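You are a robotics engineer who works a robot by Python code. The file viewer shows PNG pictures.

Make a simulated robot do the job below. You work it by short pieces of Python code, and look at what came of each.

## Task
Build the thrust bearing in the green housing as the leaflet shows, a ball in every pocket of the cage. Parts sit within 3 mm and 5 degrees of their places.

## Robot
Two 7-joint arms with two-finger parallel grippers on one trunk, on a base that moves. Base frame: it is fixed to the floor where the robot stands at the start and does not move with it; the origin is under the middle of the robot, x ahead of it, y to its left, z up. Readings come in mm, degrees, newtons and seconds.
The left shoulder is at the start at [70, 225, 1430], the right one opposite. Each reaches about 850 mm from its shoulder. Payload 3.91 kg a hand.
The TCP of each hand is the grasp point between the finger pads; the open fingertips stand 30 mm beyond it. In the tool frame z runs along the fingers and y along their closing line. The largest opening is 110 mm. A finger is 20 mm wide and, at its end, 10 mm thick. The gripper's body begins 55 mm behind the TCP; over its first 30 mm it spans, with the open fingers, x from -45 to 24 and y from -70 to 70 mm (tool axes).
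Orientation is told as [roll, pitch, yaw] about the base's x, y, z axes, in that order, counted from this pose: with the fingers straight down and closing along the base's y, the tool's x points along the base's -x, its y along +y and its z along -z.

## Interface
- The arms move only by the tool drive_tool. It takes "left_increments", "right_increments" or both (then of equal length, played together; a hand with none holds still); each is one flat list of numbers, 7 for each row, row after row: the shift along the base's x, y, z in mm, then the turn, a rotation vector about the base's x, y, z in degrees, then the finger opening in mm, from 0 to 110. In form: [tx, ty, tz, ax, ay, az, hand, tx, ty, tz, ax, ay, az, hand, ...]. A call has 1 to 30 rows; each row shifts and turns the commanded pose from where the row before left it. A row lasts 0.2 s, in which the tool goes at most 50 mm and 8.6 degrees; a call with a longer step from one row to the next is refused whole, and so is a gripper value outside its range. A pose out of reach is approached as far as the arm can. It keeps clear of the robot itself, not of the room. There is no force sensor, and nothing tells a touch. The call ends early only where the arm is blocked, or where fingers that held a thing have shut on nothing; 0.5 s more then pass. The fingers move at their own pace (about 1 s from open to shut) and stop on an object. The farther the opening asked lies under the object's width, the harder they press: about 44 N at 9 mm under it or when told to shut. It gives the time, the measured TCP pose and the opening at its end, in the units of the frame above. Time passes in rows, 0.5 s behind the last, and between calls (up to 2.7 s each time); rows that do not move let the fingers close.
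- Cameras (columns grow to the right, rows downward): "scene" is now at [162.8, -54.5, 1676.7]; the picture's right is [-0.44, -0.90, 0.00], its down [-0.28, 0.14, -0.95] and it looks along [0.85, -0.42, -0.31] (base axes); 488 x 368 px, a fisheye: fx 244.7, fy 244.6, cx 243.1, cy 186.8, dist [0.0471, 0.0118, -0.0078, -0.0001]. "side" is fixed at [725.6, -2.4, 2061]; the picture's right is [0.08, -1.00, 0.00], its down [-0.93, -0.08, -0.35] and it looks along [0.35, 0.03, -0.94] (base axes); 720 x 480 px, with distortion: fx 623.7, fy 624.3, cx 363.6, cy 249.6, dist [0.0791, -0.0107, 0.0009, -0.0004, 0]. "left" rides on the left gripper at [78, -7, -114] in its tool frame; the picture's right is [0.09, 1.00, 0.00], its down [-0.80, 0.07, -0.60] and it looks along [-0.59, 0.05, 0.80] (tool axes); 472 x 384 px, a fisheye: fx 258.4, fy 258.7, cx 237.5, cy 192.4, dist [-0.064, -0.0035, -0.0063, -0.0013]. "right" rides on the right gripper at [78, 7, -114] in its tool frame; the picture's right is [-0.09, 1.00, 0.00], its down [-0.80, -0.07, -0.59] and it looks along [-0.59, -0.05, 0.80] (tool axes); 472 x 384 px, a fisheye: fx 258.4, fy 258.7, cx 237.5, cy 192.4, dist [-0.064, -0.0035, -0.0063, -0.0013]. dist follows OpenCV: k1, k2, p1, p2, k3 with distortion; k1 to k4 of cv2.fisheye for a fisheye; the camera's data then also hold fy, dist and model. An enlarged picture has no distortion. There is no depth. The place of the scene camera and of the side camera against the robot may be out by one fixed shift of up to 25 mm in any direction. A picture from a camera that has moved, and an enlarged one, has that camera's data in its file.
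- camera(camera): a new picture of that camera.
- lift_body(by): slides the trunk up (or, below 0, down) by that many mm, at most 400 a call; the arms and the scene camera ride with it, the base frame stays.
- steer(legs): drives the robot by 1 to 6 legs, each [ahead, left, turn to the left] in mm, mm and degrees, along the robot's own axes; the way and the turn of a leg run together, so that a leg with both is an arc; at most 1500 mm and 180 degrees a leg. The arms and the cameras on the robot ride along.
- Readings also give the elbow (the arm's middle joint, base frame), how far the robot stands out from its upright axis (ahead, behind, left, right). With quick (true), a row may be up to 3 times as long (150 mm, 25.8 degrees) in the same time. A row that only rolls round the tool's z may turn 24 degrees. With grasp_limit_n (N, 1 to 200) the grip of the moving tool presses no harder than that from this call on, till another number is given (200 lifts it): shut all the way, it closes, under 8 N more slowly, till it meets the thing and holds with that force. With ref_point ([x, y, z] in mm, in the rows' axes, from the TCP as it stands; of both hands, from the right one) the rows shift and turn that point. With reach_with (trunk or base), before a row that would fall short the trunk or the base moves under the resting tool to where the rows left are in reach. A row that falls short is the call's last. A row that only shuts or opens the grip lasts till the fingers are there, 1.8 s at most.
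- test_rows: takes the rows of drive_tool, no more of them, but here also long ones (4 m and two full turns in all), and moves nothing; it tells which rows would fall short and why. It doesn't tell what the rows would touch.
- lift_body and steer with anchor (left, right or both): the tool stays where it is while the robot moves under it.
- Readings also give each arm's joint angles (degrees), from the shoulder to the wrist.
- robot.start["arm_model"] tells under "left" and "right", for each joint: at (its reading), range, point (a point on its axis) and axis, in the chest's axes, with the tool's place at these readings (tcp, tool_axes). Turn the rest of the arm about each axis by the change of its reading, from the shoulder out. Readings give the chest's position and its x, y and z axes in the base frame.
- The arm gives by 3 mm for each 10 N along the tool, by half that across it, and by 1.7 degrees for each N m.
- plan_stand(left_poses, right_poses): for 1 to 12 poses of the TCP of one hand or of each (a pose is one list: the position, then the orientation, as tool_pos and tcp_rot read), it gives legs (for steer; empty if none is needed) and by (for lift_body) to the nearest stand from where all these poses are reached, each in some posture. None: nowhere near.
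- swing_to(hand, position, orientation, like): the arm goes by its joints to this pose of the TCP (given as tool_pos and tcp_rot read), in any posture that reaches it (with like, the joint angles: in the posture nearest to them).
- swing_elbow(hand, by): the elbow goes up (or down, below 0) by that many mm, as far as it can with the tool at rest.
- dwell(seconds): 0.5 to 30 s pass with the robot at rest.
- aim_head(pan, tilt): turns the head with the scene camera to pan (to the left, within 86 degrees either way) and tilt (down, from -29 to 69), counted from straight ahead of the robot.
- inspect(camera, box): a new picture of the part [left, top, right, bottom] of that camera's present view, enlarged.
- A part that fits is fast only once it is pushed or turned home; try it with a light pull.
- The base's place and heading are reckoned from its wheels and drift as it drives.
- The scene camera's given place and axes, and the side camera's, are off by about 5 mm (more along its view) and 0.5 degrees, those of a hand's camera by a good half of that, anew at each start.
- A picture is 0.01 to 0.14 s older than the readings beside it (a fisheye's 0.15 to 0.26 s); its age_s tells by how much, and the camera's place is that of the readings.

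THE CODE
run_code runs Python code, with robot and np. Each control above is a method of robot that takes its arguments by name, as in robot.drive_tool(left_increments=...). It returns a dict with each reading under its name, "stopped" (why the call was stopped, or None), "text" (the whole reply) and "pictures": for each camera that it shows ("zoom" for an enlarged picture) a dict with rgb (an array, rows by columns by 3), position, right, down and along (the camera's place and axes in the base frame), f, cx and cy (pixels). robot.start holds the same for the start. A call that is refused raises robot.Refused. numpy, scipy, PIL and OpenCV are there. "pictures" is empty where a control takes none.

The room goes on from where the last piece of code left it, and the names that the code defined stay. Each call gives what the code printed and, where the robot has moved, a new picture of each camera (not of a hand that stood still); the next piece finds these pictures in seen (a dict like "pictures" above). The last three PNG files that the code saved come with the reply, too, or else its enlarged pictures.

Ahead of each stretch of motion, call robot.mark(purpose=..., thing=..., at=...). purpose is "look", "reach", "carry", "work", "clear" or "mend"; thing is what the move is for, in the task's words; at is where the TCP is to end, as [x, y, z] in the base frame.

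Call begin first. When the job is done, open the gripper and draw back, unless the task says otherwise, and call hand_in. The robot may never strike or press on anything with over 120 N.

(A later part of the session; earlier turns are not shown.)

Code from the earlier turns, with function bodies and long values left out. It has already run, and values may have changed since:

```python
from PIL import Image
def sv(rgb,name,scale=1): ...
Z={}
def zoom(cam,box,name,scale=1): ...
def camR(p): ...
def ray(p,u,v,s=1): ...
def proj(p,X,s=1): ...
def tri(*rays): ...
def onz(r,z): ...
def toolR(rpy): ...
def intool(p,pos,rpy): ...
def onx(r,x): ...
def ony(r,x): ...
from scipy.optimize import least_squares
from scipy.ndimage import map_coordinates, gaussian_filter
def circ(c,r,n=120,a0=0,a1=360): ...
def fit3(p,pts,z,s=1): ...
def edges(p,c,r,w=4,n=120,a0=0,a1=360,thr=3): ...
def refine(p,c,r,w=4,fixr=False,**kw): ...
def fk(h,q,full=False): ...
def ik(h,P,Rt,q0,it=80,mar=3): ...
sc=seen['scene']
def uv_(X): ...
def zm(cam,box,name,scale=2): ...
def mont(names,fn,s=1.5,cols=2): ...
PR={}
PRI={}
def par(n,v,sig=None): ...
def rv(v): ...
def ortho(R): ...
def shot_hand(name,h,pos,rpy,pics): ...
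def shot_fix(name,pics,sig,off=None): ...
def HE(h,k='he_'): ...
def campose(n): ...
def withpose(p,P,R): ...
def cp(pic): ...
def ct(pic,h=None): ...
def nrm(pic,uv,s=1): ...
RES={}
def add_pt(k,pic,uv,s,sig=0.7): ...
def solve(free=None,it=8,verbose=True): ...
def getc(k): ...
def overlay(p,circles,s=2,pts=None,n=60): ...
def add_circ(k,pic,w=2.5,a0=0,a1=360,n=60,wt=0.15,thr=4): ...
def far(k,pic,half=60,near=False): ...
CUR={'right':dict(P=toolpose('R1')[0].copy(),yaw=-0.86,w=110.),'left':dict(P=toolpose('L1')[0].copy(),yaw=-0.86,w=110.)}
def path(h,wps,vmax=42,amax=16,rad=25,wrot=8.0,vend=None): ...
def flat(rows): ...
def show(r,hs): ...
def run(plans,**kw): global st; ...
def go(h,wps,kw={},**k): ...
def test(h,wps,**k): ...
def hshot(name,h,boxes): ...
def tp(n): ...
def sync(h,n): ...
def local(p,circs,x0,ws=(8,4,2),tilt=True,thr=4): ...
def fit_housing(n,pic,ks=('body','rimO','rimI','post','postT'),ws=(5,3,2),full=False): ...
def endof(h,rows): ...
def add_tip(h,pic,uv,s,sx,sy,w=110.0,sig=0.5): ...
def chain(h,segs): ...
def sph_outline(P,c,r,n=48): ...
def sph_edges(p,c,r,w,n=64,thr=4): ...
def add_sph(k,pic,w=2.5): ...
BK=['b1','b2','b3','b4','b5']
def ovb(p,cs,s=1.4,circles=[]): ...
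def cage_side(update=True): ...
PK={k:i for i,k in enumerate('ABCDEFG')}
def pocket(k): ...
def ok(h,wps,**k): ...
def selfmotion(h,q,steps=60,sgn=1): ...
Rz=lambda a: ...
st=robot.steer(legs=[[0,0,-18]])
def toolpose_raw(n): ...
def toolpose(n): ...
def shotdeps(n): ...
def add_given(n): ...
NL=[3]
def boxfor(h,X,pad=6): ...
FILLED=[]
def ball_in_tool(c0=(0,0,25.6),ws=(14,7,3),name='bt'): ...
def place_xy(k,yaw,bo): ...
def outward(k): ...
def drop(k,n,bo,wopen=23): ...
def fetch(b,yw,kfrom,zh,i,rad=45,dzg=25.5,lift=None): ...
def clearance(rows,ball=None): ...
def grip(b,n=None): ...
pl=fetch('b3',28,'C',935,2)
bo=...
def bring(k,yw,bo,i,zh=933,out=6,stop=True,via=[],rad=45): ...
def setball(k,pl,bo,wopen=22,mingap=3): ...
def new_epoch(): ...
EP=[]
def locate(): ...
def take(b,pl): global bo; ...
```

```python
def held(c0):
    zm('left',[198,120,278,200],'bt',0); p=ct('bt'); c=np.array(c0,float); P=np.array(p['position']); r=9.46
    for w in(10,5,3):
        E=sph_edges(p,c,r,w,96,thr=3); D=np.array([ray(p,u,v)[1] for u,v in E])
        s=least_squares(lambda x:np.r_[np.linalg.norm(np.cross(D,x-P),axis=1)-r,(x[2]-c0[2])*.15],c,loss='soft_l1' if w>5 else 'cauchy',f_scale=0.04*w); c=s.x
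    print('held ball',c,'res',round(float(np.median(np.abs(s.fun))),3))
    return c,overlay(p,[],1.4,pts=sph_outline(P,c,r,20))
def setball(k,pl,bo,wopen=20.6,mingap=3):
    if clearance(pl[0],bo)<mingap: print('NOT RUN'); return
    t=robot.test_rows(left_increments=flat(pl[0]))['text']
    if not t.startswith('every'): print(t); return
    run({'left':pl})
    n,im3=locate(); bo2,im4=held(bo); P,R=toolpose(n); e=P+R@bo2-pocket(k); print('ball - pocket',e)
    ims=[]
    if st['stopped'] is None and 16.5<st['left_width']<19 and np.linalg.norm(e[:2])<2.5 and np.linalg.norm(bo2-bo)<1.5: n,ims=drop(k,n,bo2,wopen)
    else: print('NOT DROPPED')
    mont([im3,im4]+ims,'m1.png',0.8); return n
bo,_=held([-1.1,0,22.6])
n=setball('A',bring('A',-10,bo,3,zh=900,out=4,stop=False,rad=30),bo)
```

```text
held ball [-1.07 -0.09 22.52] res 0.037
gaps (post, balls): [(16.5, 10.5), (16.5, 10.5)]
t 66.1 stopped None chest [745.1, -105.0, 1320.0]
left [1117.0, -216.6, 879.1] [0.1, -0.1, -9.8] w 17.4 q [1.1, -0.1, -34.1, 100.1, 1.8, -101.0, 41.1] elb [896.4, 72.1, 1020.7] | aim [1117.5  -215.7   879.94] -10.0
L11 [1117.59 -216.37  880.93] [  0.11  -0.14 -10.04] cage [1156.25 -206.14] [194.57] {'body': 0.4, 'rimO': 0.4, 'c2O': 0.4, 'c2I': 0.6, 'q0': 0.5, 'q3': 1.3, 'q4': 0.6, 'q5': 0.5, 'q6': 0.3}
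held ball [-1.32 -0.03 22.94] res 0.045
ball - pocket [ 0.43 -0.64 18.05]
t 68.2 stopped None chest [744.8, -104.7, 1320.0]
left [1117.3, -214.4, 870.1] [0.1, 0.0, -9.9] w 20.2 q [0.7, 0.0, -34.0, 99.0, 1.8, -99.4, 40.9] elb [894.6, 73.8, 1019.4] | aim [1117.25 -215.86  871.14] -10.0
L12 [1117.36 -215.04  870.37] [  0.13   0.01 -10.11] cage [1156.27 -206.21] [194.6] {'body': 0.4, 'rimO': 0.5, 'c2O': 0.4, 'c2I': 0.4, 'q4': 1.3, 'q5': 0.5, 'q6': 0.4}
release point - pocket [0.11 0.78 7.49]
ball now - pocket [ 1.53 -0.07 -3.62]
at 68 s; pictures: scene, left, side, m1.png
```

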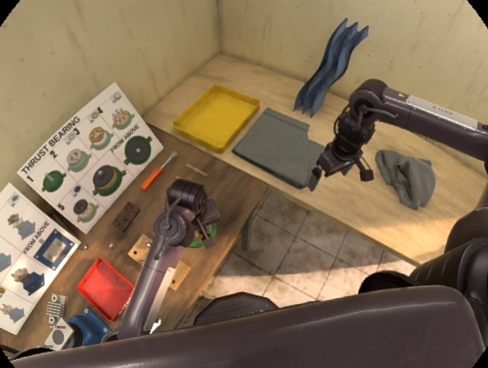

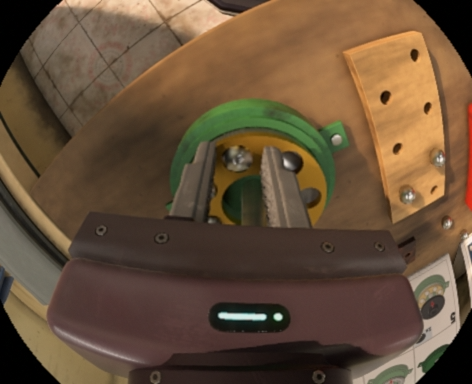

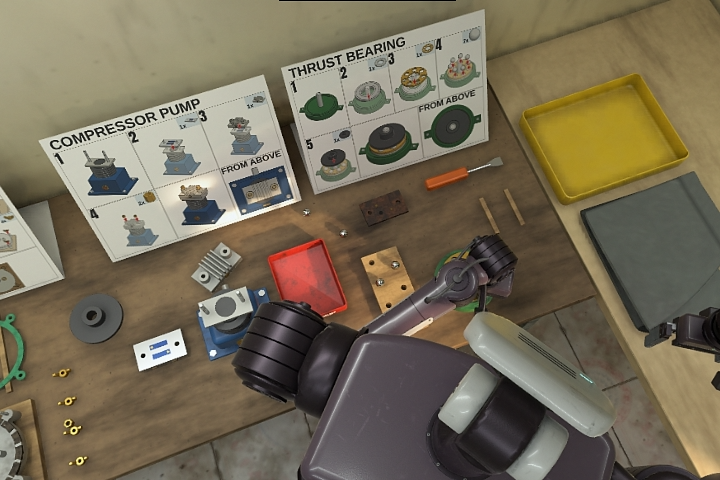

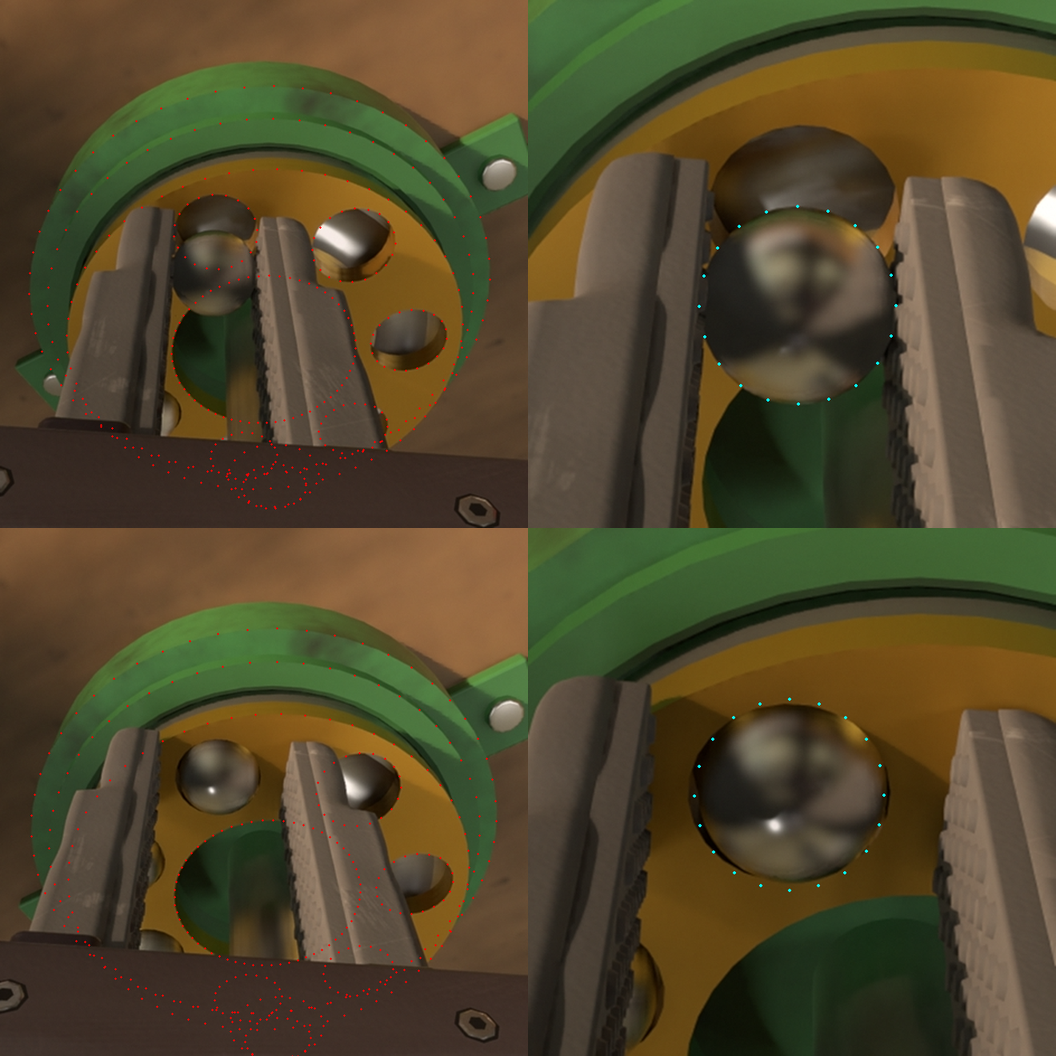

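```python
r=robot.camera(camera='left'); print(r['text'],r['taken'],r['pictures']['left']['age_s'])
zm('left',[198,120,278,200],'t',1.12);
```

```text
taken  0.187
at 68 s; pictures: t.png
```

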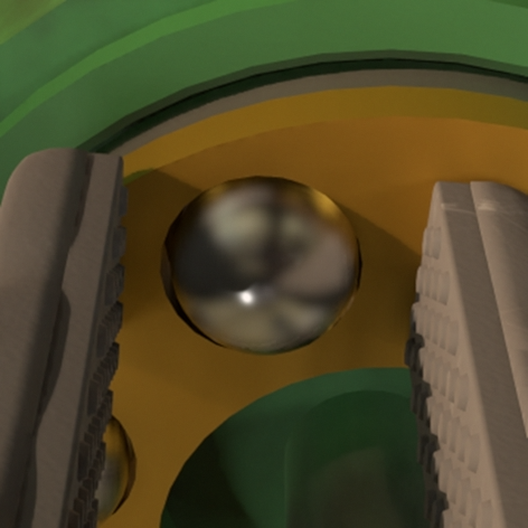

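```python
def grip(b,d=(0,0,0)):
    rows=([[*d,0,0,0,32],[0]*6+[32]] if np.any(d) else [])+[[0]*6+[13],[0]*6+[13]]; run({'left':(rows,endof('left',rows))})
    ims=[]; g=np.array([0,0,25.3])
    if b in BK:
        n,im1=locate(); sync('left',n); P,R=toolpose(n); g=R.T@(PR['pt_'+b]-P); print('expected',g); ims=[im1]
    bo,im2=held((g[0],0,g[2])); return bo,ims+[im2]
def take(b,pl):
    global bo
    if clearance(pl[0])<0.3: print('NOT RUN'); return
    t=robot.test_rows(left_increments=flat(pl[0]))['text']
    if not t.startswith('every'): print(t); return
    run({'left':pl}); new_epoch(); c,im=ball_in_tool((0,0,25.5))
    if np.abs(c[:2]).max()<3.5 and st['stopped'] is None:
        d=toolR(st['left_tcp_rot'])@[0,c[1]*.7,0] if abs(c[1])>1.0 else (0,0,0)
        bo,ims=grip(b,d); _,_,sn=cage_side(); mont(ims+[Image.fromarray(Z[sn]['rgb'])],'m1.png',0.8,3)
    else: im.save('m1.png'); print('NOT GRIPPED')
CUR['left']['w']=32; st['left_width']=30
take('b1',fetch('b1',17,'A',915,4,dzg=25.8))
```

```text
gaps (post, balls): [(9.0, 5.7), (8.9, 5.7)]
t 71.3 stopped None chest [745.0, -104.8, 1320.9]
left [1174.0, -57.7, 846.1] [0.0, 0.2, 17.2] w 32.2 q [-9.9, 2.7, -10.2, 105.9, 10.1, -95.7, 36.4] elb [855.0, 106.0, 1024.4] | aim [1175.04  -57.02  847.43] 17.0
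ball in tool [ 0.52  0.28 25.5 ] r 9.32 res 0.022
t 73.1 stopped None chest [744.8, -104.6, 1320.9]
left [1174.2, -57.5, 846.3] [0.2, 0.0, 17.3] w 17.6 q [-9.9, 2.9, -10.5, 105.9, 10.2, -95.7, 36.7] elb [852.8, 109.2, 1023.0] | aim [1175.04  -57.02  847.43] 17.0
L13 [1174.55  -57.96  846.75] [ 0.18  0.03 17.13] cage [1156.92 -205.05] [194.14] {'body': 0.2, 'rimO': 0.2, 'post': 0.3, 'postT': 0.1, 'c2O': 0.2, 'c2I': 0.2, 'q3': 0.2, 'q4': 0.1, 'q5': 0.3, 'q6': 0.2}
expected [-0.76  0.67 25.12]
held ball [-0.89 -0.07 24.89] res 0.037
cage by side camera [1156.94 -205.12  839.7 ] 194.19 0.08
at 73 s; pictures: scene, left, side, m1.png
```

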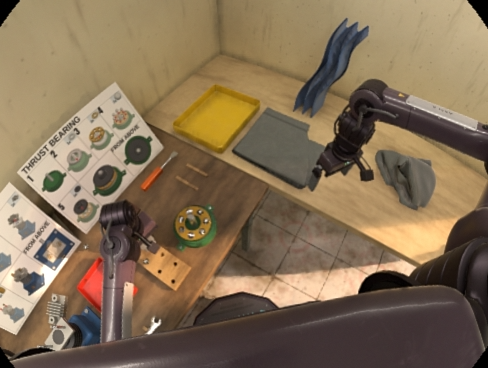

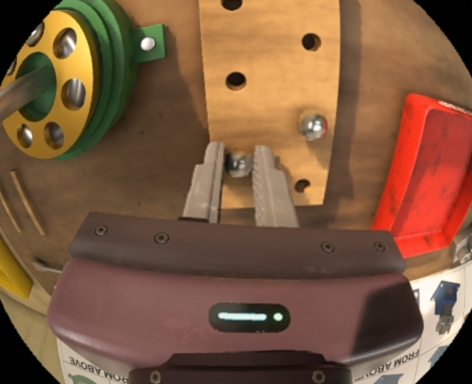

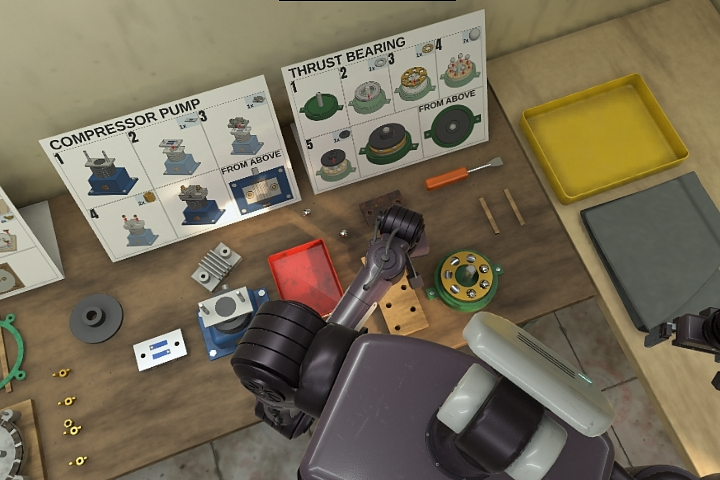

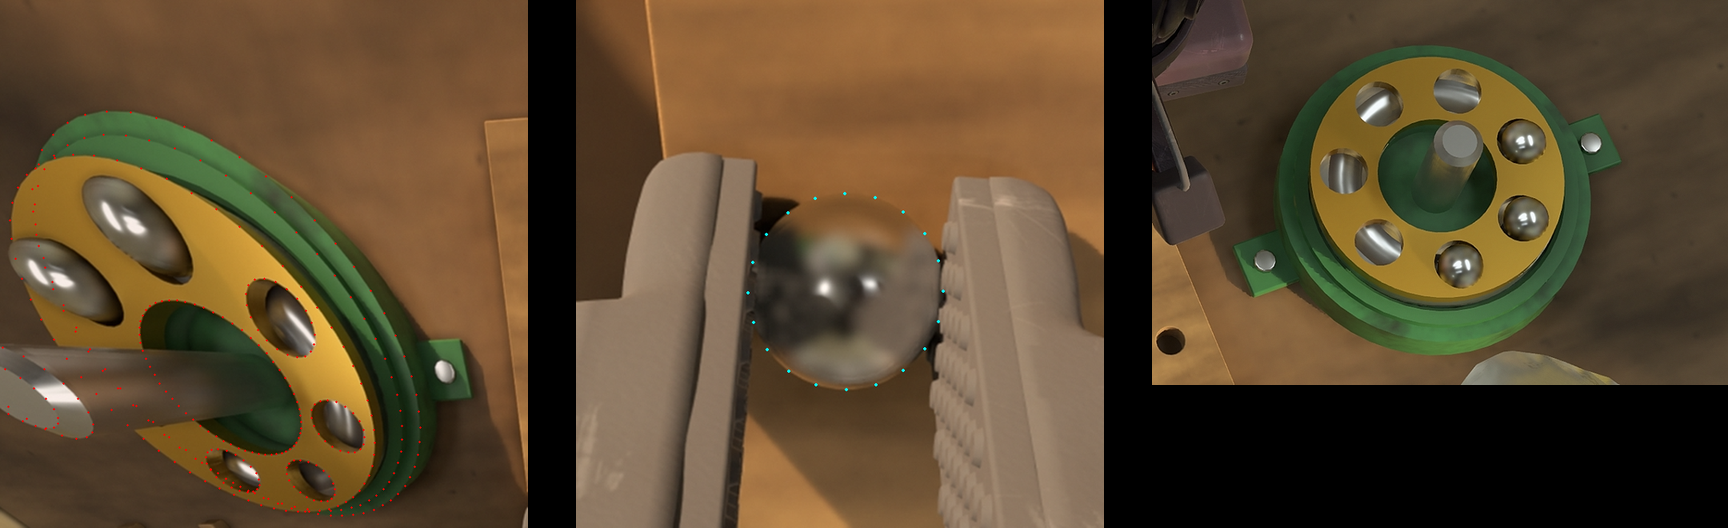

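```python
def still(pl,n=1): return pl[0]+[[0]*6+[pl[0][-1][6]]]*n,pl[1]
def drop(k,n,bo,wopen=22.5,bias=(0,0)):
    P,R=toolpose(n); e=P+R@bo-pocket(k); e[:2]-=BIAS; dz=PR['z_cage2'][0]+31.4-P[2]; sync('left',n); w=CUR['left']['w']
    rows=[[-e[0]*.7,-e[1]*.7,dz*.35,0,0,0,w],[0,0,dz*.35,0,0,0,w],[0,0,dz*.2,0,0,0,w],[0,0,dz*.1,0,0,0,w],[0]*6+[w],[0]*6+[wopen],[0]*6+[wopen]]
    run({'left':(rows,endof('left',rows))}); FILLED.append(k); new_epoch()
    n,im=locate(); sync('left',n); P,R=toolpose(n); print('release point - pocket',P+R@bo-pocket(k))
    zm('left',[198,120,278,200],'bt',0); p=withpose(Z['bt'],*campose(n))
    return n,[im,overlay(p,[],1.4,pts=sph_outline(np.array(p['position']),pocket(k)-[0,0,1],9.47,20))]
print(PR['c_race2'],PR['c_h']); RC=PR['c_h']+[0.5,0.13]
BIAS=np.array([0,-0.4])
n=setball('D',still(bring('D',24,bo,4,zh=902,out=6,stop=False,rad=30,via=[(1200,-160,904,22,13)])),bo,wopen=22.5)
```

```text
[1157.   -206.63] [1156.12 -206.63]
gaps (post, balls): [(12.2, 11.8), (12.2, 11.8)]
t 76.0 stopped None chest [744.9, -105.6, 1320.4]
left [1193.7, -212.3, 878.4] [0.2, -0.1, 23.7] w 17.6 q [10.6, -2.9, -29.2, 88.9, 15.2, -99.9, 56.7] elb [940.5, 41.0, 1030.5] | aim [1194.27 -213.16  879.94] 24.0
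L14 [1194.73 -212.67  880.61] [ 0.22 -0.07 23.56] cage [1156.99 -205.07] [194.06] {'body': 0.3, 'rimO': 0.6, 'post': 0.4, 'postT': 0.5, 'c2O': 0.3, 'c2I': 0.4, 'q3': 0.8, 'q4': 0.4, 'q5': 0.2, 'q6': 0.2}
held ball [-1.23  0.03 25.54] res 0.054
ball - pocket [ 0.67  0.9  15.13]
t 78.5 stopped None chest [744.8, -105.6, 1320.4]
left [1193.4, -212.6, 871.0] [0.4, 0.0, 24.1] w 24.6 q [10.4, -3.1, -29.3, 87.7, 15.4, -98.8, 57.0] elb [942.5, 42.2, 1033.2] | aim [1194.26 -213.57  871.34] 23.6
L15 [1193.49 -213.82  871.  ] [ 0.42 -0.   24.01] cage [1157.02 -204.94] [194.17] {'body': 0.3, 'rimO': 0.3, 'post': 0.4, 'postT': 0.4, 'c2O': 0.3, 'c2I': 0.3, 'q4': 0.5, 'q5': 0.4, 'q6': 0.4}
release point - pocket [-0.68 -0.38  5.52]
at 79 s; pictures: scene, left, side, m1.png
```

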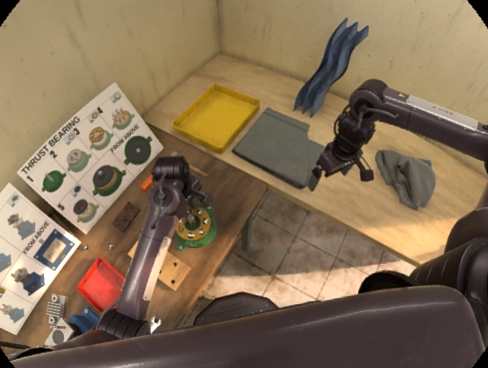

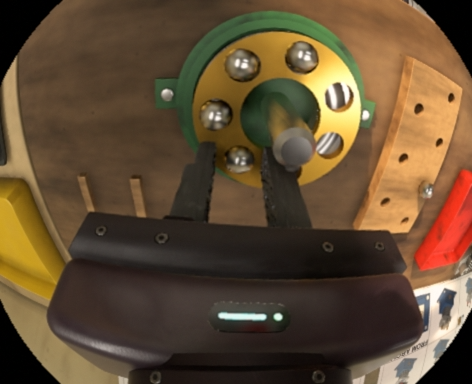

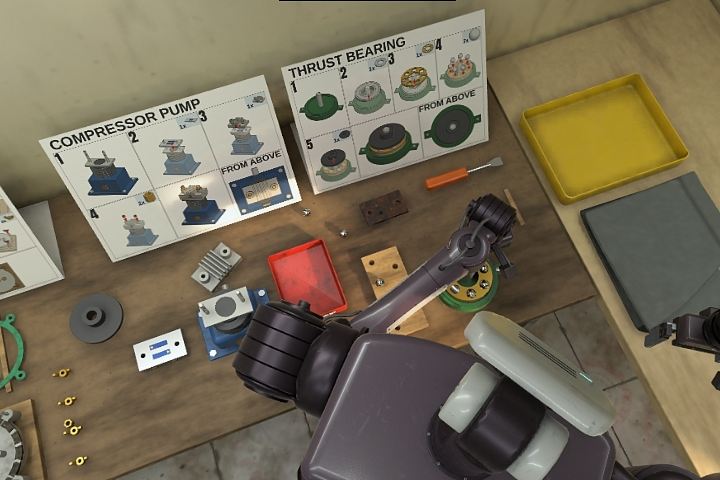

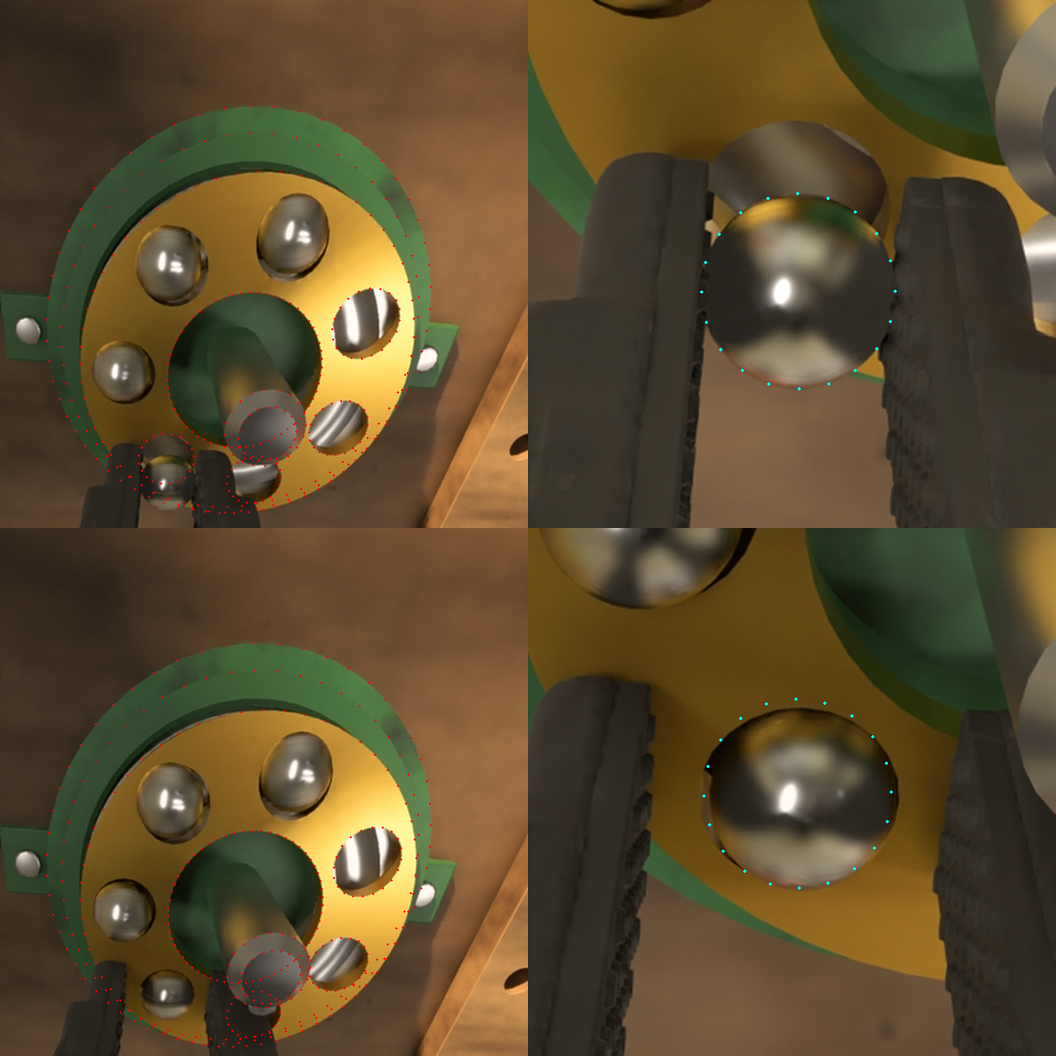

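```python
def gaps(k,yw,filled,w=30):
    q=pocket(k); Ry=Rz(yw)[:2,:2]
    def dist(xy,th):
        v=np.abs(Ry.T@(xy-q[:2])); return np.hypot(max(v[0]-10,0),max(v[1]-w/2-th,w/2-v[1],0))
    return round(float(dist(PR['c_h'],14.5)-10),1),round(float(min(dist(pocket(j)[:2],10) for j in filled)-9.5),1)
print('E',[(y,gaps('E',y,'ABCD')) for y in range(60,100,5)])
print('G',[(y,gaps('G',y,'ABCDE')) for y in range(85,125,5)])
print('F',[(y,gaps('F',y,'ABCDEG')) for y in range(-10,15,5)])
CUR['left']['w']=32; st['left_width']=30
take('b2',fetch('b2',48,'D',925,5,dzg=25.9))
```

```text
E [(60, (18.6, 4.8)), (65, (17.2, 6.7)), (70, (15.6, 8.5)), (75, (13.8, 10.0)), (80, (11.6, 11.4)), (85, (9.3, 12.8)), (90, (6.7, 14.3)), (95, (4.3, 15.8))]
G [(85, (2.9, 16.6)), (90, (5.3, 15.1)), (95, (7.8, 13.6)), (100, (10.1, 12.1)), (105, (12.2, 10.8)), (110, (14.1, 9.3)), (115, (15.7, 7.7)), (120, (17.0, 5.8))]
F [(-10, (0.5, 7.5)), (-5, (1.0, 9.2)), (0, (1.2, 10.6)), (5, (1.0, 10.0)), (10, (0.5, 8.4))]
gaps (post, balls): [(11.2, 6.3), (11.2, 6.3)]
t 81.8 stopped None chest [744.9, -106.1, 1320.1]
left [1134.4, -26.3, 845.8] [0.1, 0.2, 48.0] w 31.5 q [-18.4, 5.9, -12.2, 113.2, 23.9, -94.4, 56.3] elb [814.9, 139.1, 1031.4] | aim [1134.11  -27.53  847.5 ] 48.0
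ball in tool [ 0.75  0.14 25.5 ] r 9.17 res 0.056
t 83.2 stopped None chest [744.9, -106.1, 1320.1]
left [1134.2, -26.2, 846.0] [-0.1, 0.0, 48.1] w 17.7 q [-18.5, 6.0, -12.4, 113.4, 24.0, -94.1, 56.4] elb [815.6, 139.1, 1030.7] | aim [1134.11  -27.53  847.5 ] 48.0
L16 [1134.8   -27.78  846.25] [-0.09 -0.05 47.88] cage [1156.98 -204.79] [194.22] {'body': 0.2, 'rimO': 0.2, 'c2O': 0.2, 'c2I': 0.1, 'q4': 0.2, 'q5': 0.2, 'q6': 0.1}
expected [ 0.3   0.72 24.65]
held ball [-0.96  0.06 26.48] res 0.116
cage by side camera [1156.96 -205.01  839.7 ] 194.35 0.08
at 83 s; pictures: scene, left, side, m1.png
```

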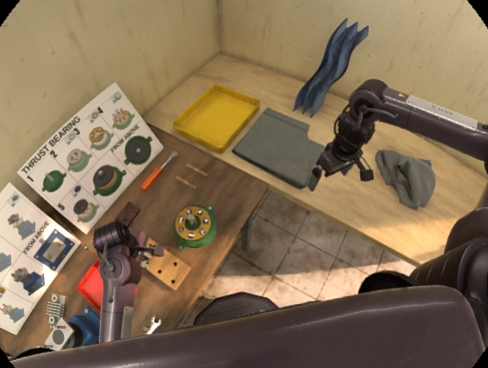

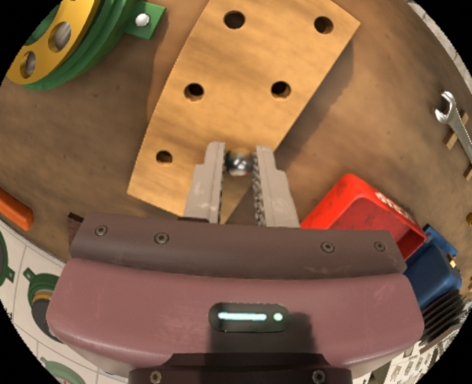

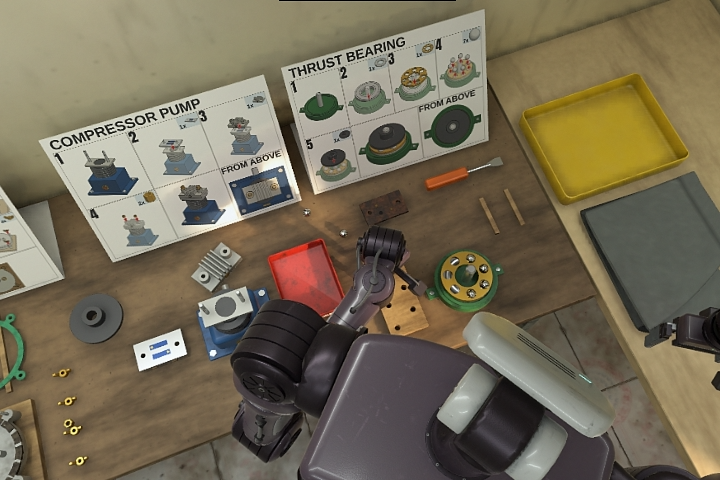

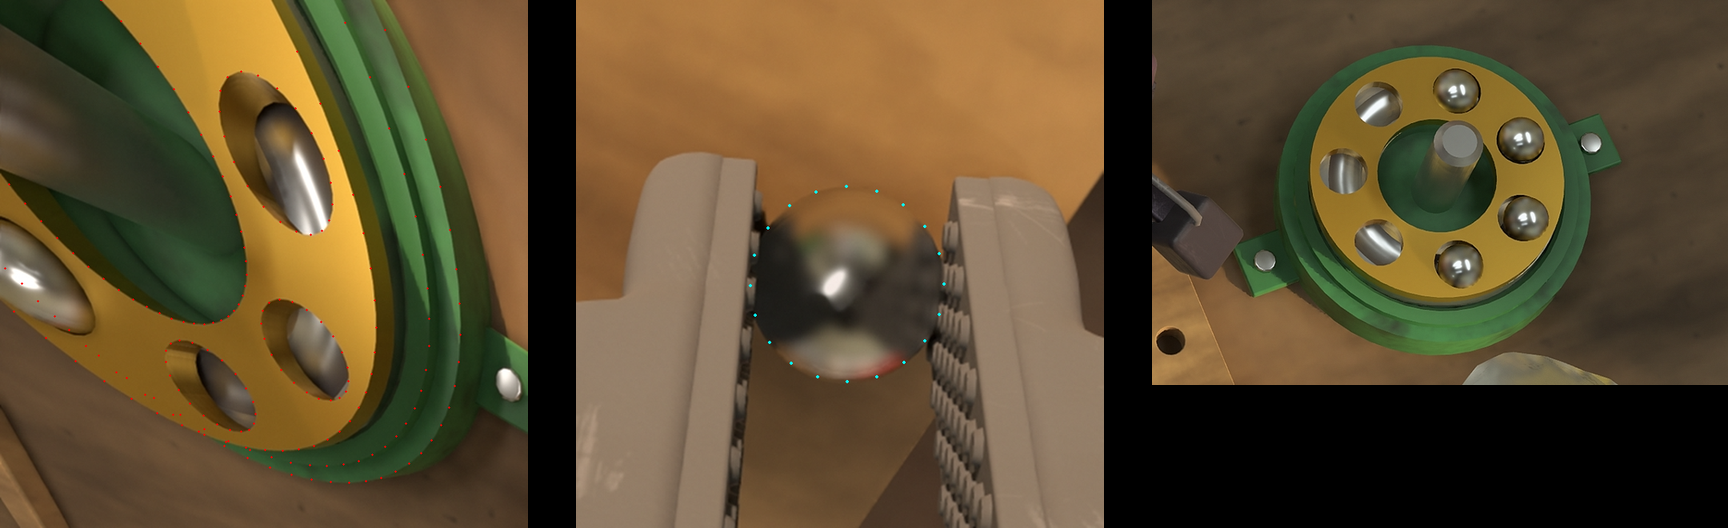

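```python
bo=np.array([-0.25,0,25.2]); BIAS=np.array([0,-0.3])
n=setball('E',still(bring('E',72,bo,5,zh=900,out=6,stop=False,rad=30)),bo,wopen=31)
```

```text
gaps (post, balls): [(14.8, 11.4), (14.8, 11.4)]
t 85.9 stopped None chest [745.3, -105.5, 1320.7]
left [1185.9, -179.3, 881.4] [0.2, -0.1, 72.0] w 17.7 q [8.4, 2.2, -32.6, 94.4, 31.5, -102.1, 92.0] elb [938.6, 69.9, 1024.9] | aim [1186.79 -180.01  879.94] 72.0
L17 [1187.15 -179.56  882.7 ] [ 0.24 -0.23 71.89] cage [1157.06 -204.95] [194.19] {'body': 0.4, 'rimO': 0.4, 'post': 0.4, 'postT': 0.4, 'c2O': 0.3, 'c2I': 0.4, 'q4': 0.4, 'q5': 0.8, 'q6': 0.4}
held ball [-0.49  0.03 25.49] res 0.051
ball - pocket [ 0.24  0.99 17.28]
t 87.6 stopped None chest [745.0, -105.4, 1320.7]
left [1186.4, -180.0, 870.4] [0.2, -0.1, 71.9] w 31.3 q [7.9, 1.3, -32.0, 92.5, 31.4, -100.1, 91.3] elb [931.9, 65.9, 1025.8] | aim [1186.98 -180.47  871.34] 71.9
L18 [1185.88 -181.23  870.38] [ 0.2  -0.2  71.77] cage [1157.41 -205.06] [194.08] {'body': 0.4, 'rimO': 0.4, 'post': 0.4, 'postT': 0.4, 'c2O': 0.3, 'c2I': 0.4, 'q5': 0.6, 'q6': 0.4}
release point - pocket [-1.42 -0.53  4.96]
at 88 s; pictures: scene, left, side, m1.png
```

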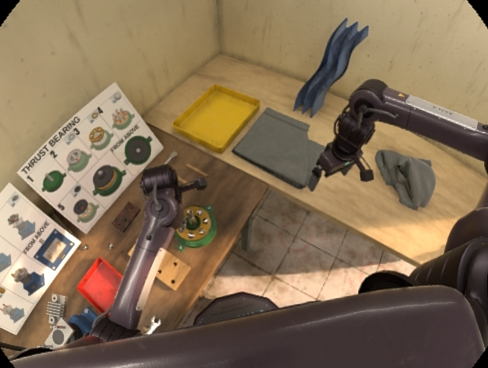

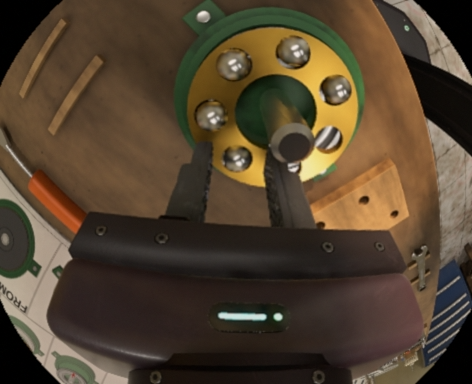

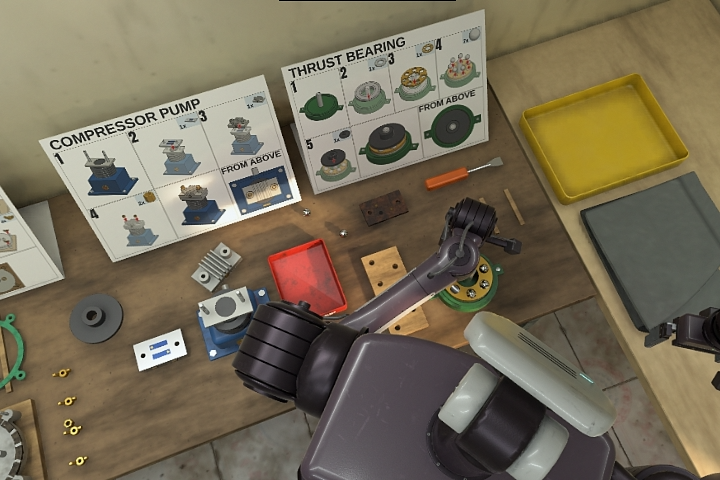

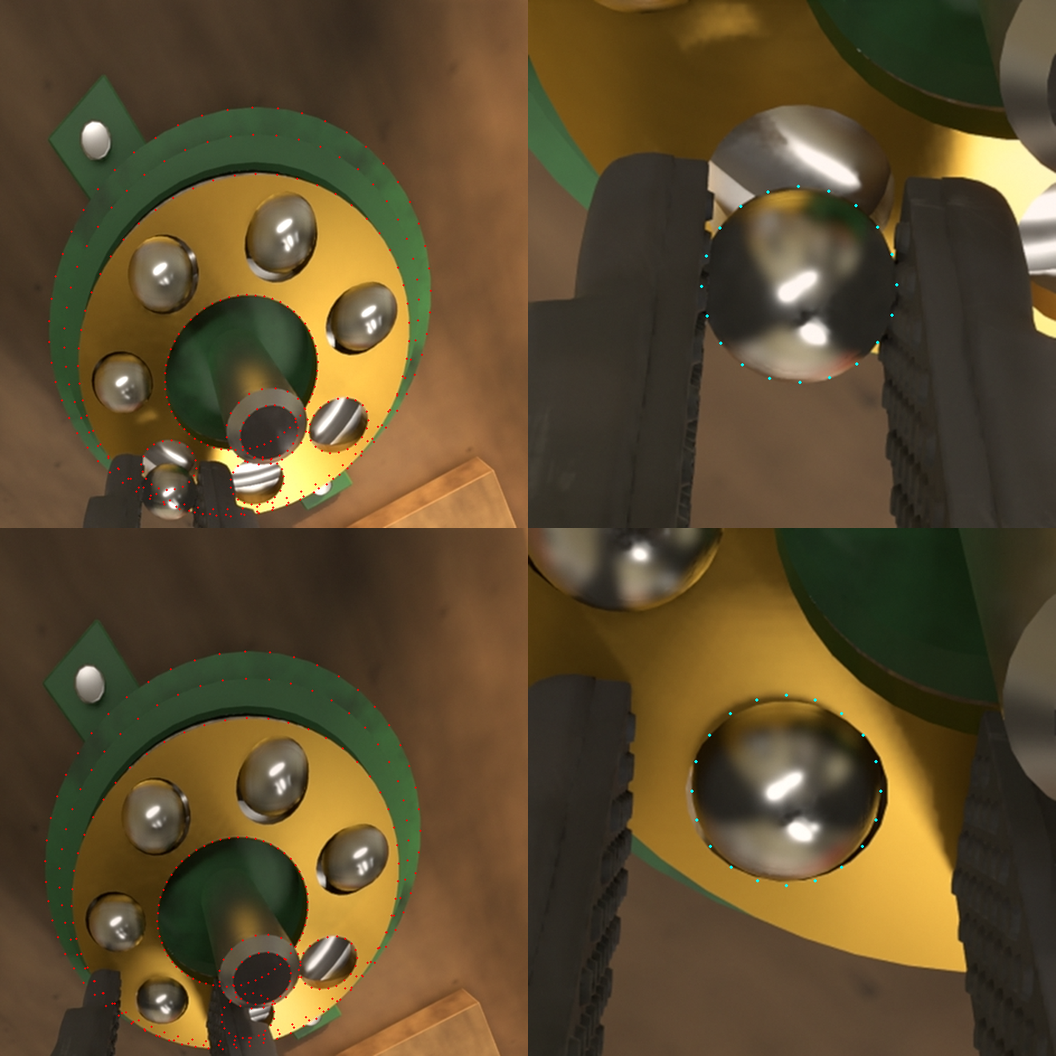

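```python
print('tray corner',onz(ray(cp('p2'),400,418,1.3),830),onz(ray(cp('p2'),415,432,1.3),830),'leaflets',onz(ray(cp('p2'),246,121,1.3),801),onz(ray(cp('p2'),349,75,1.3),801),PR['pt_b6'],PR['pt_b7'])
PR['pt_b6'][2]=PR['pt_b7'][2]=809.3
CUR['left']['w']=32
take('b6',fetch('b6',85,'E',905,6,dzg=26.0,lift=16))
```

```text
tray corner [1220.05  103.77  830.  ] [1216.27   99.28  830.  ] leaflets [1318.76  159.66  801.  ] [1335.42  131.74  801.  ] [1242.38   58.88  809.31] [1285.96  143.81  809.36]
gaps (post, balls): [(13.4, 5.4), (13.4, 5.4)]
t 91.1 stopped None chest [744.9, -104.0, 1320.8]
left [1241.4, 60.7, 834.5] [0.2, 0.1, 85.1] w 31.3 q [-2.3, 2.0, 6.3, 95.8, 32.7, -94.5, 65.0] elb [889.2, 98.0, 1021.5] | aim [1242.38   58.88  835.3 ] 85.0
ball in tool [-0.73 -0.16 25.5 ] r 9.4 res 0.057
t 92.4 stopped None chest [744.7, -104.1, 1320.8]
left [1242.9, 60.5, 833.6] [0.1, 0.0, 85.1] w 17.4 q [-2.4, 2.1, 6.0, 95.9, 32.8, -94.4, 65.2] elb [890.8, 99.1, 1020.4] | aim [1242.38   58.88  835.3 ] 85.0
held ball [-1.3   0.13 27.09] res 0.06
cage by side camera [1157.12 -205.05  839.7 ] 194.24 0.08
at 92 s; pictures: scene, left, side, m1.png
```

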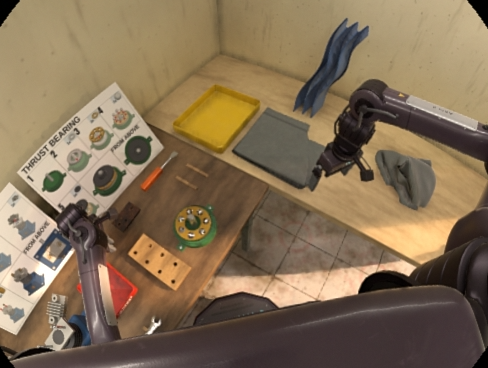

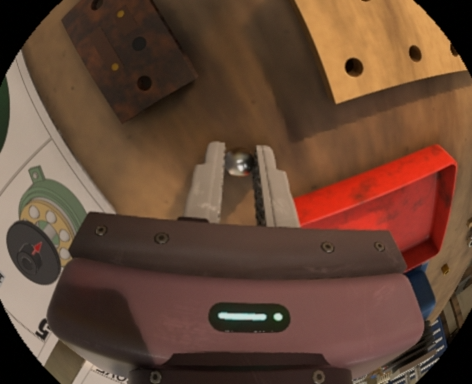

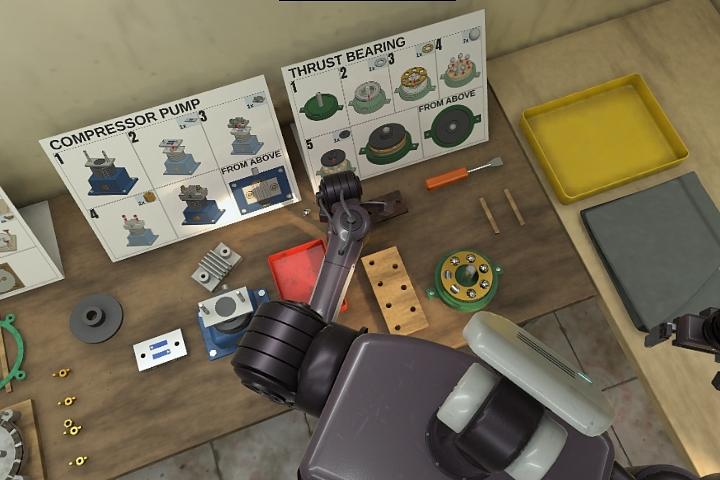

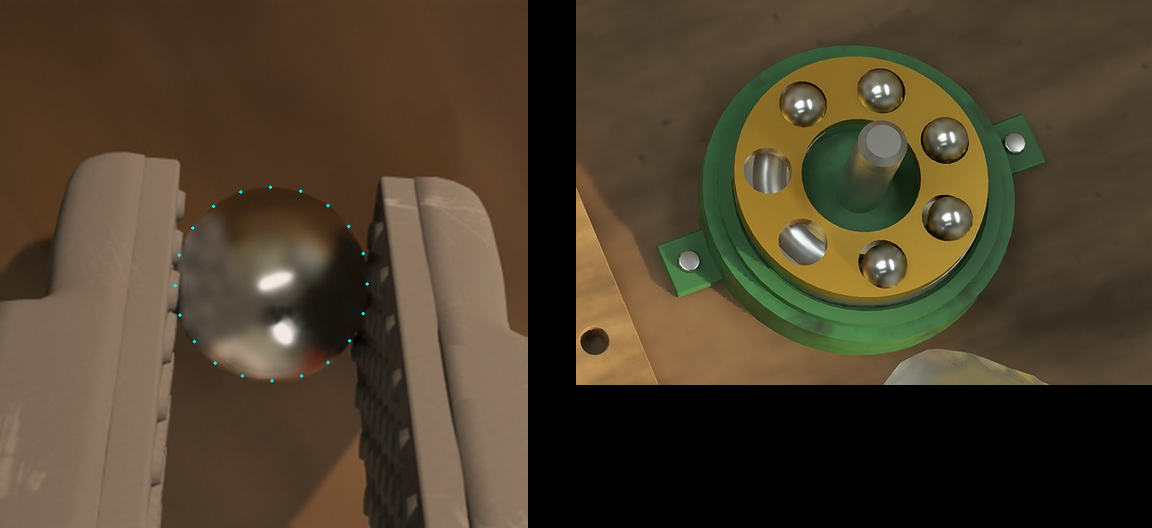

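```python
def drop(k,n,bo,wopen=31):
    P,R=toolpose(n); e=P+R@bo-pocket(k); ec=CUR['left']['P']+R@bo-pocket(k); e=.35*e+.65*ec; dz=PR['z_cage2'][0]+31.6-CUR['left']['P'][2]; w=CUR['left']['w']
    rows=[[-e[0],-e[1],dz*.35,0,0,0,w],[0,0,dz*.35,0,0,0,w],[0,0,dz*.2,0,0,0,w],[0,0,dz*.1,0,0,0,w],[0]*6+[w],[0]*6+[wopen],[0]*6+[wopen]]
    run({'left':(rows,endof('left',rows))}); FILLED.append(k); new_epoch(); cmd=CUR['left']['P'].copy()
    n,im=locate(); sync('left',n); CUR['left']['P']=(CUR['left']['P']+cmd)/2; P,R=toolpose(n); print('release point - pocket',P+R@bo-pocket(k))
    zm('left',[198,120,278,200],'bt',0); p=withpose(Z['bt'],*campose(n))
    return n,[im,overlay(p,[],1.4,pts=sph_outline(np.array(p['position']),pocket(k)-[0,0,1],9.47,20))]
bo=np.array([-0.4,0,25.4]); PR['c_cage2'][:]=[1157.15,-205.0]; new_epoch()
n=setball('G',still(bring('G',100,bo,6,zh=900,out=6,stop=False,rad=45)),bo,wopen=31)
```

```text
gaps (post, balls): [(9.8, 13.8), (9.8, 13.8)]
t 95.9 stopped None chest [744.6, -104.8, 1320.4]
left [1126.4, -180.2, 877.3] [0.1, 0.2, 100.4] w 17.4 q [4.9, 7.4, -43.3, 101.4, 42.8, -103.1, 120.3] elb [925.2, 99.7, 1023.4] | aim [1126.23 -181.75  879.94] 100.0
L19 [1126.74 -181.28  879.77] [  0.13   0.1  100.28] cage [1157.19 -205.03] [194.19] {'body': 0.3, 'rimO': 0.8, 'post': 0.4, 'postT': 0.4, 'c2O': 0.4, 'c2I': 0.3, 'q5': 0.5, 'q6': 0.5}
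held ball [-0.32  0.01 25.1 ] res 0.034
ball - pocket [ 0.46  0.42 14.73]
t 97.6 stopped None chest [744.4, -104.7, 1320.4]
left [1127.8, -181.3, 870.5] [0.1, 0.1, 100.4] w 31.3 q [4.2, 6.6, -42.6, 100.1, 42.8, -101.5, 119.4] elb [919.4, 98.2, 1022.1] | aim [1126.1  -181.87  871.54] 100.0
L20 [1127.49 -181.16  870.3 ] [  0.14   0.05 100.26] cage [1157.52 -204.97] [193.93] {'body': 0.4, 'rimO': 0.6, 'post': 0.4, 'postT': 0.1, 'c2O': 0.4, 'c2I': 0.3, 'q5': 0.8}
release point - pocket [0.77 0.36 5.27]
at 98 s; pictures: scene, left, side, m1.png
```

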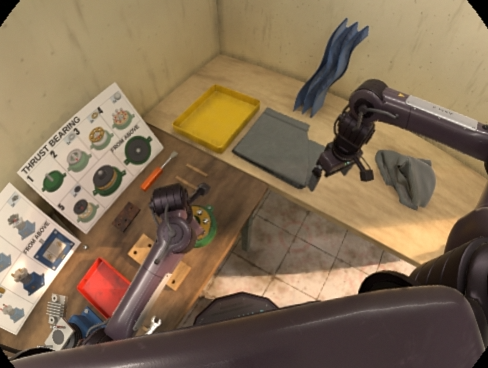

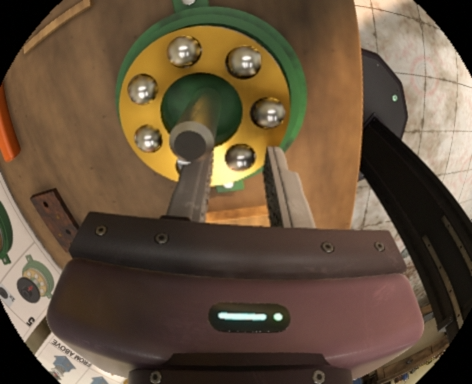

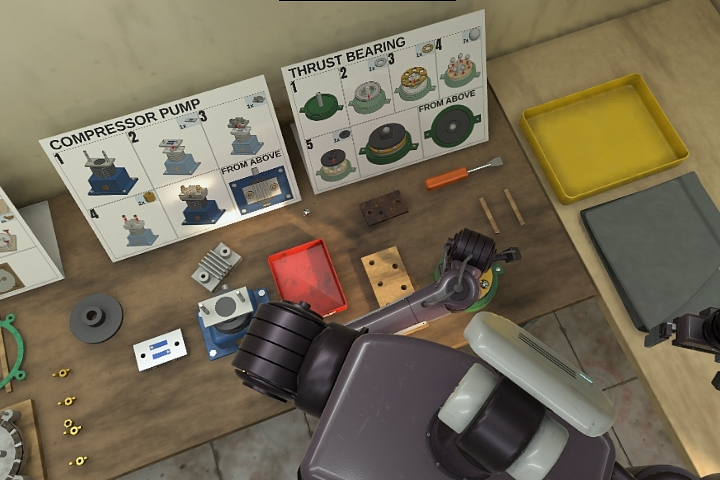

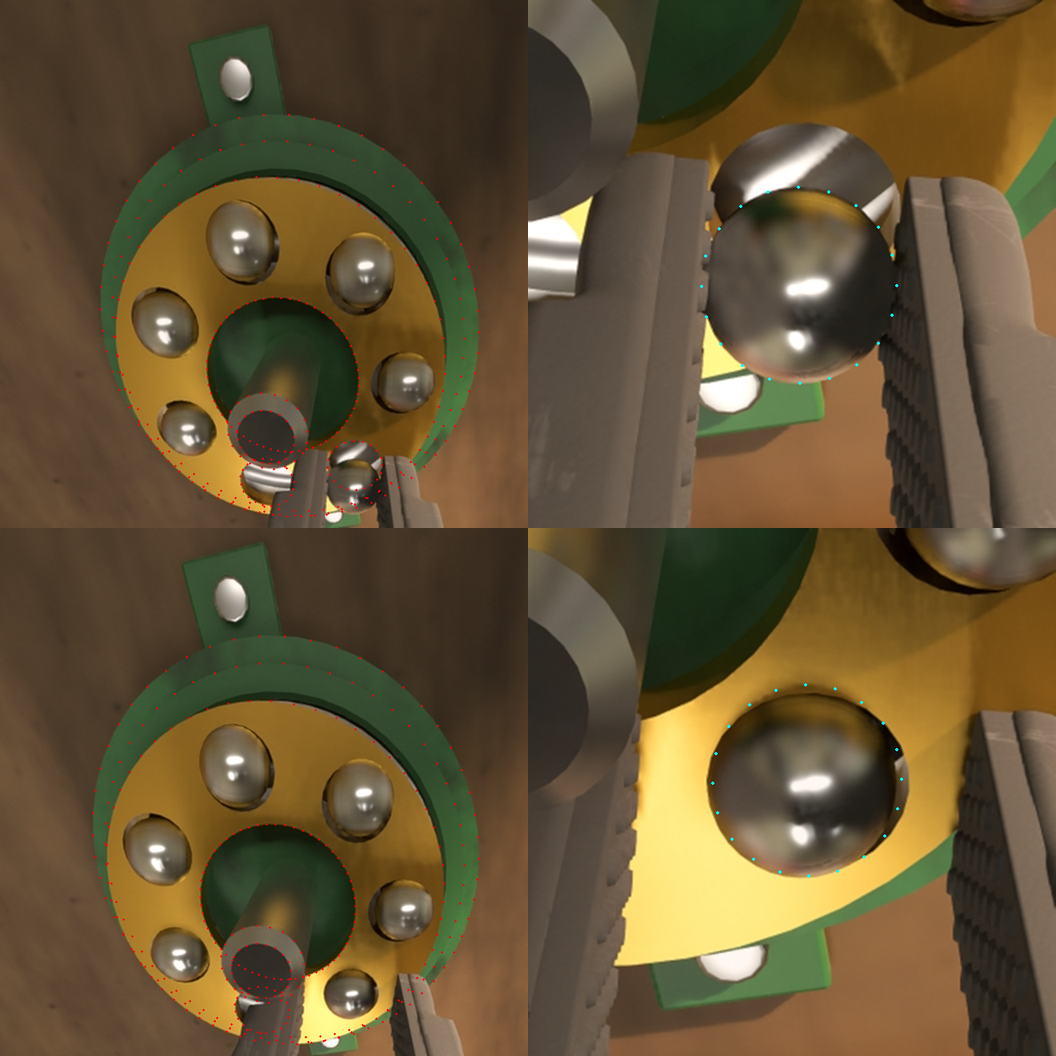

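```python
sdF=withpose(robot.start['pictures']['side'],*campose('side')); scF=withpose(sc,*campose('S0'))
U2=np.array([np.cos(np.radians(24.8)),np.sin(np.radians(24.8)),0]); V2=np.array([-U2[1],U2[0],0]); B=PR['pt_b7']
for a,b in [((281,67),(407,236)),((264,75),(397,241)),((486,10),(535,216)),((39,140),(248,260))]:
    X,e=tri(ray(sdF,*a),ray(scF,*b,2)); print(X,e,'du',round((X-B)@U2),'dv',round((X-B)@V2))
print('comp stud',tri(ray(cp('s3'),884,163,2),ray(cp('S1plate'),1240-634,779-634,1.3)))
CUR['left']['w']=32
for yw in(25,30,35,40):
    pl=fetch('b7',yw,'G',903,7,dzg=26.0,lift=16); keep=dict(CUR['left']); print(yw,len(pl[0]),robot.test_rows(left_increments=flat(pl[0]))['text'][:200]); clearance(pl[0])
    CUR['left']=pl[1]; p2=bring('F',1,np.array([0,0,25.]),7,zh=900,stop=False); CUR['left']=keep
    A=np.array(pl[0]+p2[0]); rows=[[*A[i:i+2,:6].sum(0),32] for i in range(0,len(A),2)]; print('  ',len(rows),robot.test_rows(left_increments=flat(rows))['text'][:200])
zm('scene',[150,180,230,260],'t',1.5);
```

```text
[1468.18  190.7  1072.66] [1.42, 1.42] du 185 dv -34
[1453.39  220.35 1064.77] [0.61, 0.61] du 184 dv -1
[1635.7  -193.87 1064.64] [3.84, 3.84] du 176 dv -453
[1246.37  570.64 1127.4 ] [6.13, 6.13] du 143 dv 404
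comp stud (array([1015.84,  288.51,  989.43]), [0.98, 0.98])
25 19 every row is in reach
gaps (post, balls): [(9.9, 6.4), (9.9, 6.4)]
   19 every row is in reach
30 19 every row is in reach
gaps (post, balls): [(9.9, 6.4), (9.9, 6.4)]
   19 every row is in reach
35 19 every row is in reach
gaps (post, balls): [(9.9, 6.4), (9.9, 6.4)]
   19 every row is in reach
40 19 every row is in reach
gaps (post, balls): [(9.9, 6.4), (9.9, 6.4)]
   19 every row is in reach
at 98 s; pictures: scene, side, t.png
```

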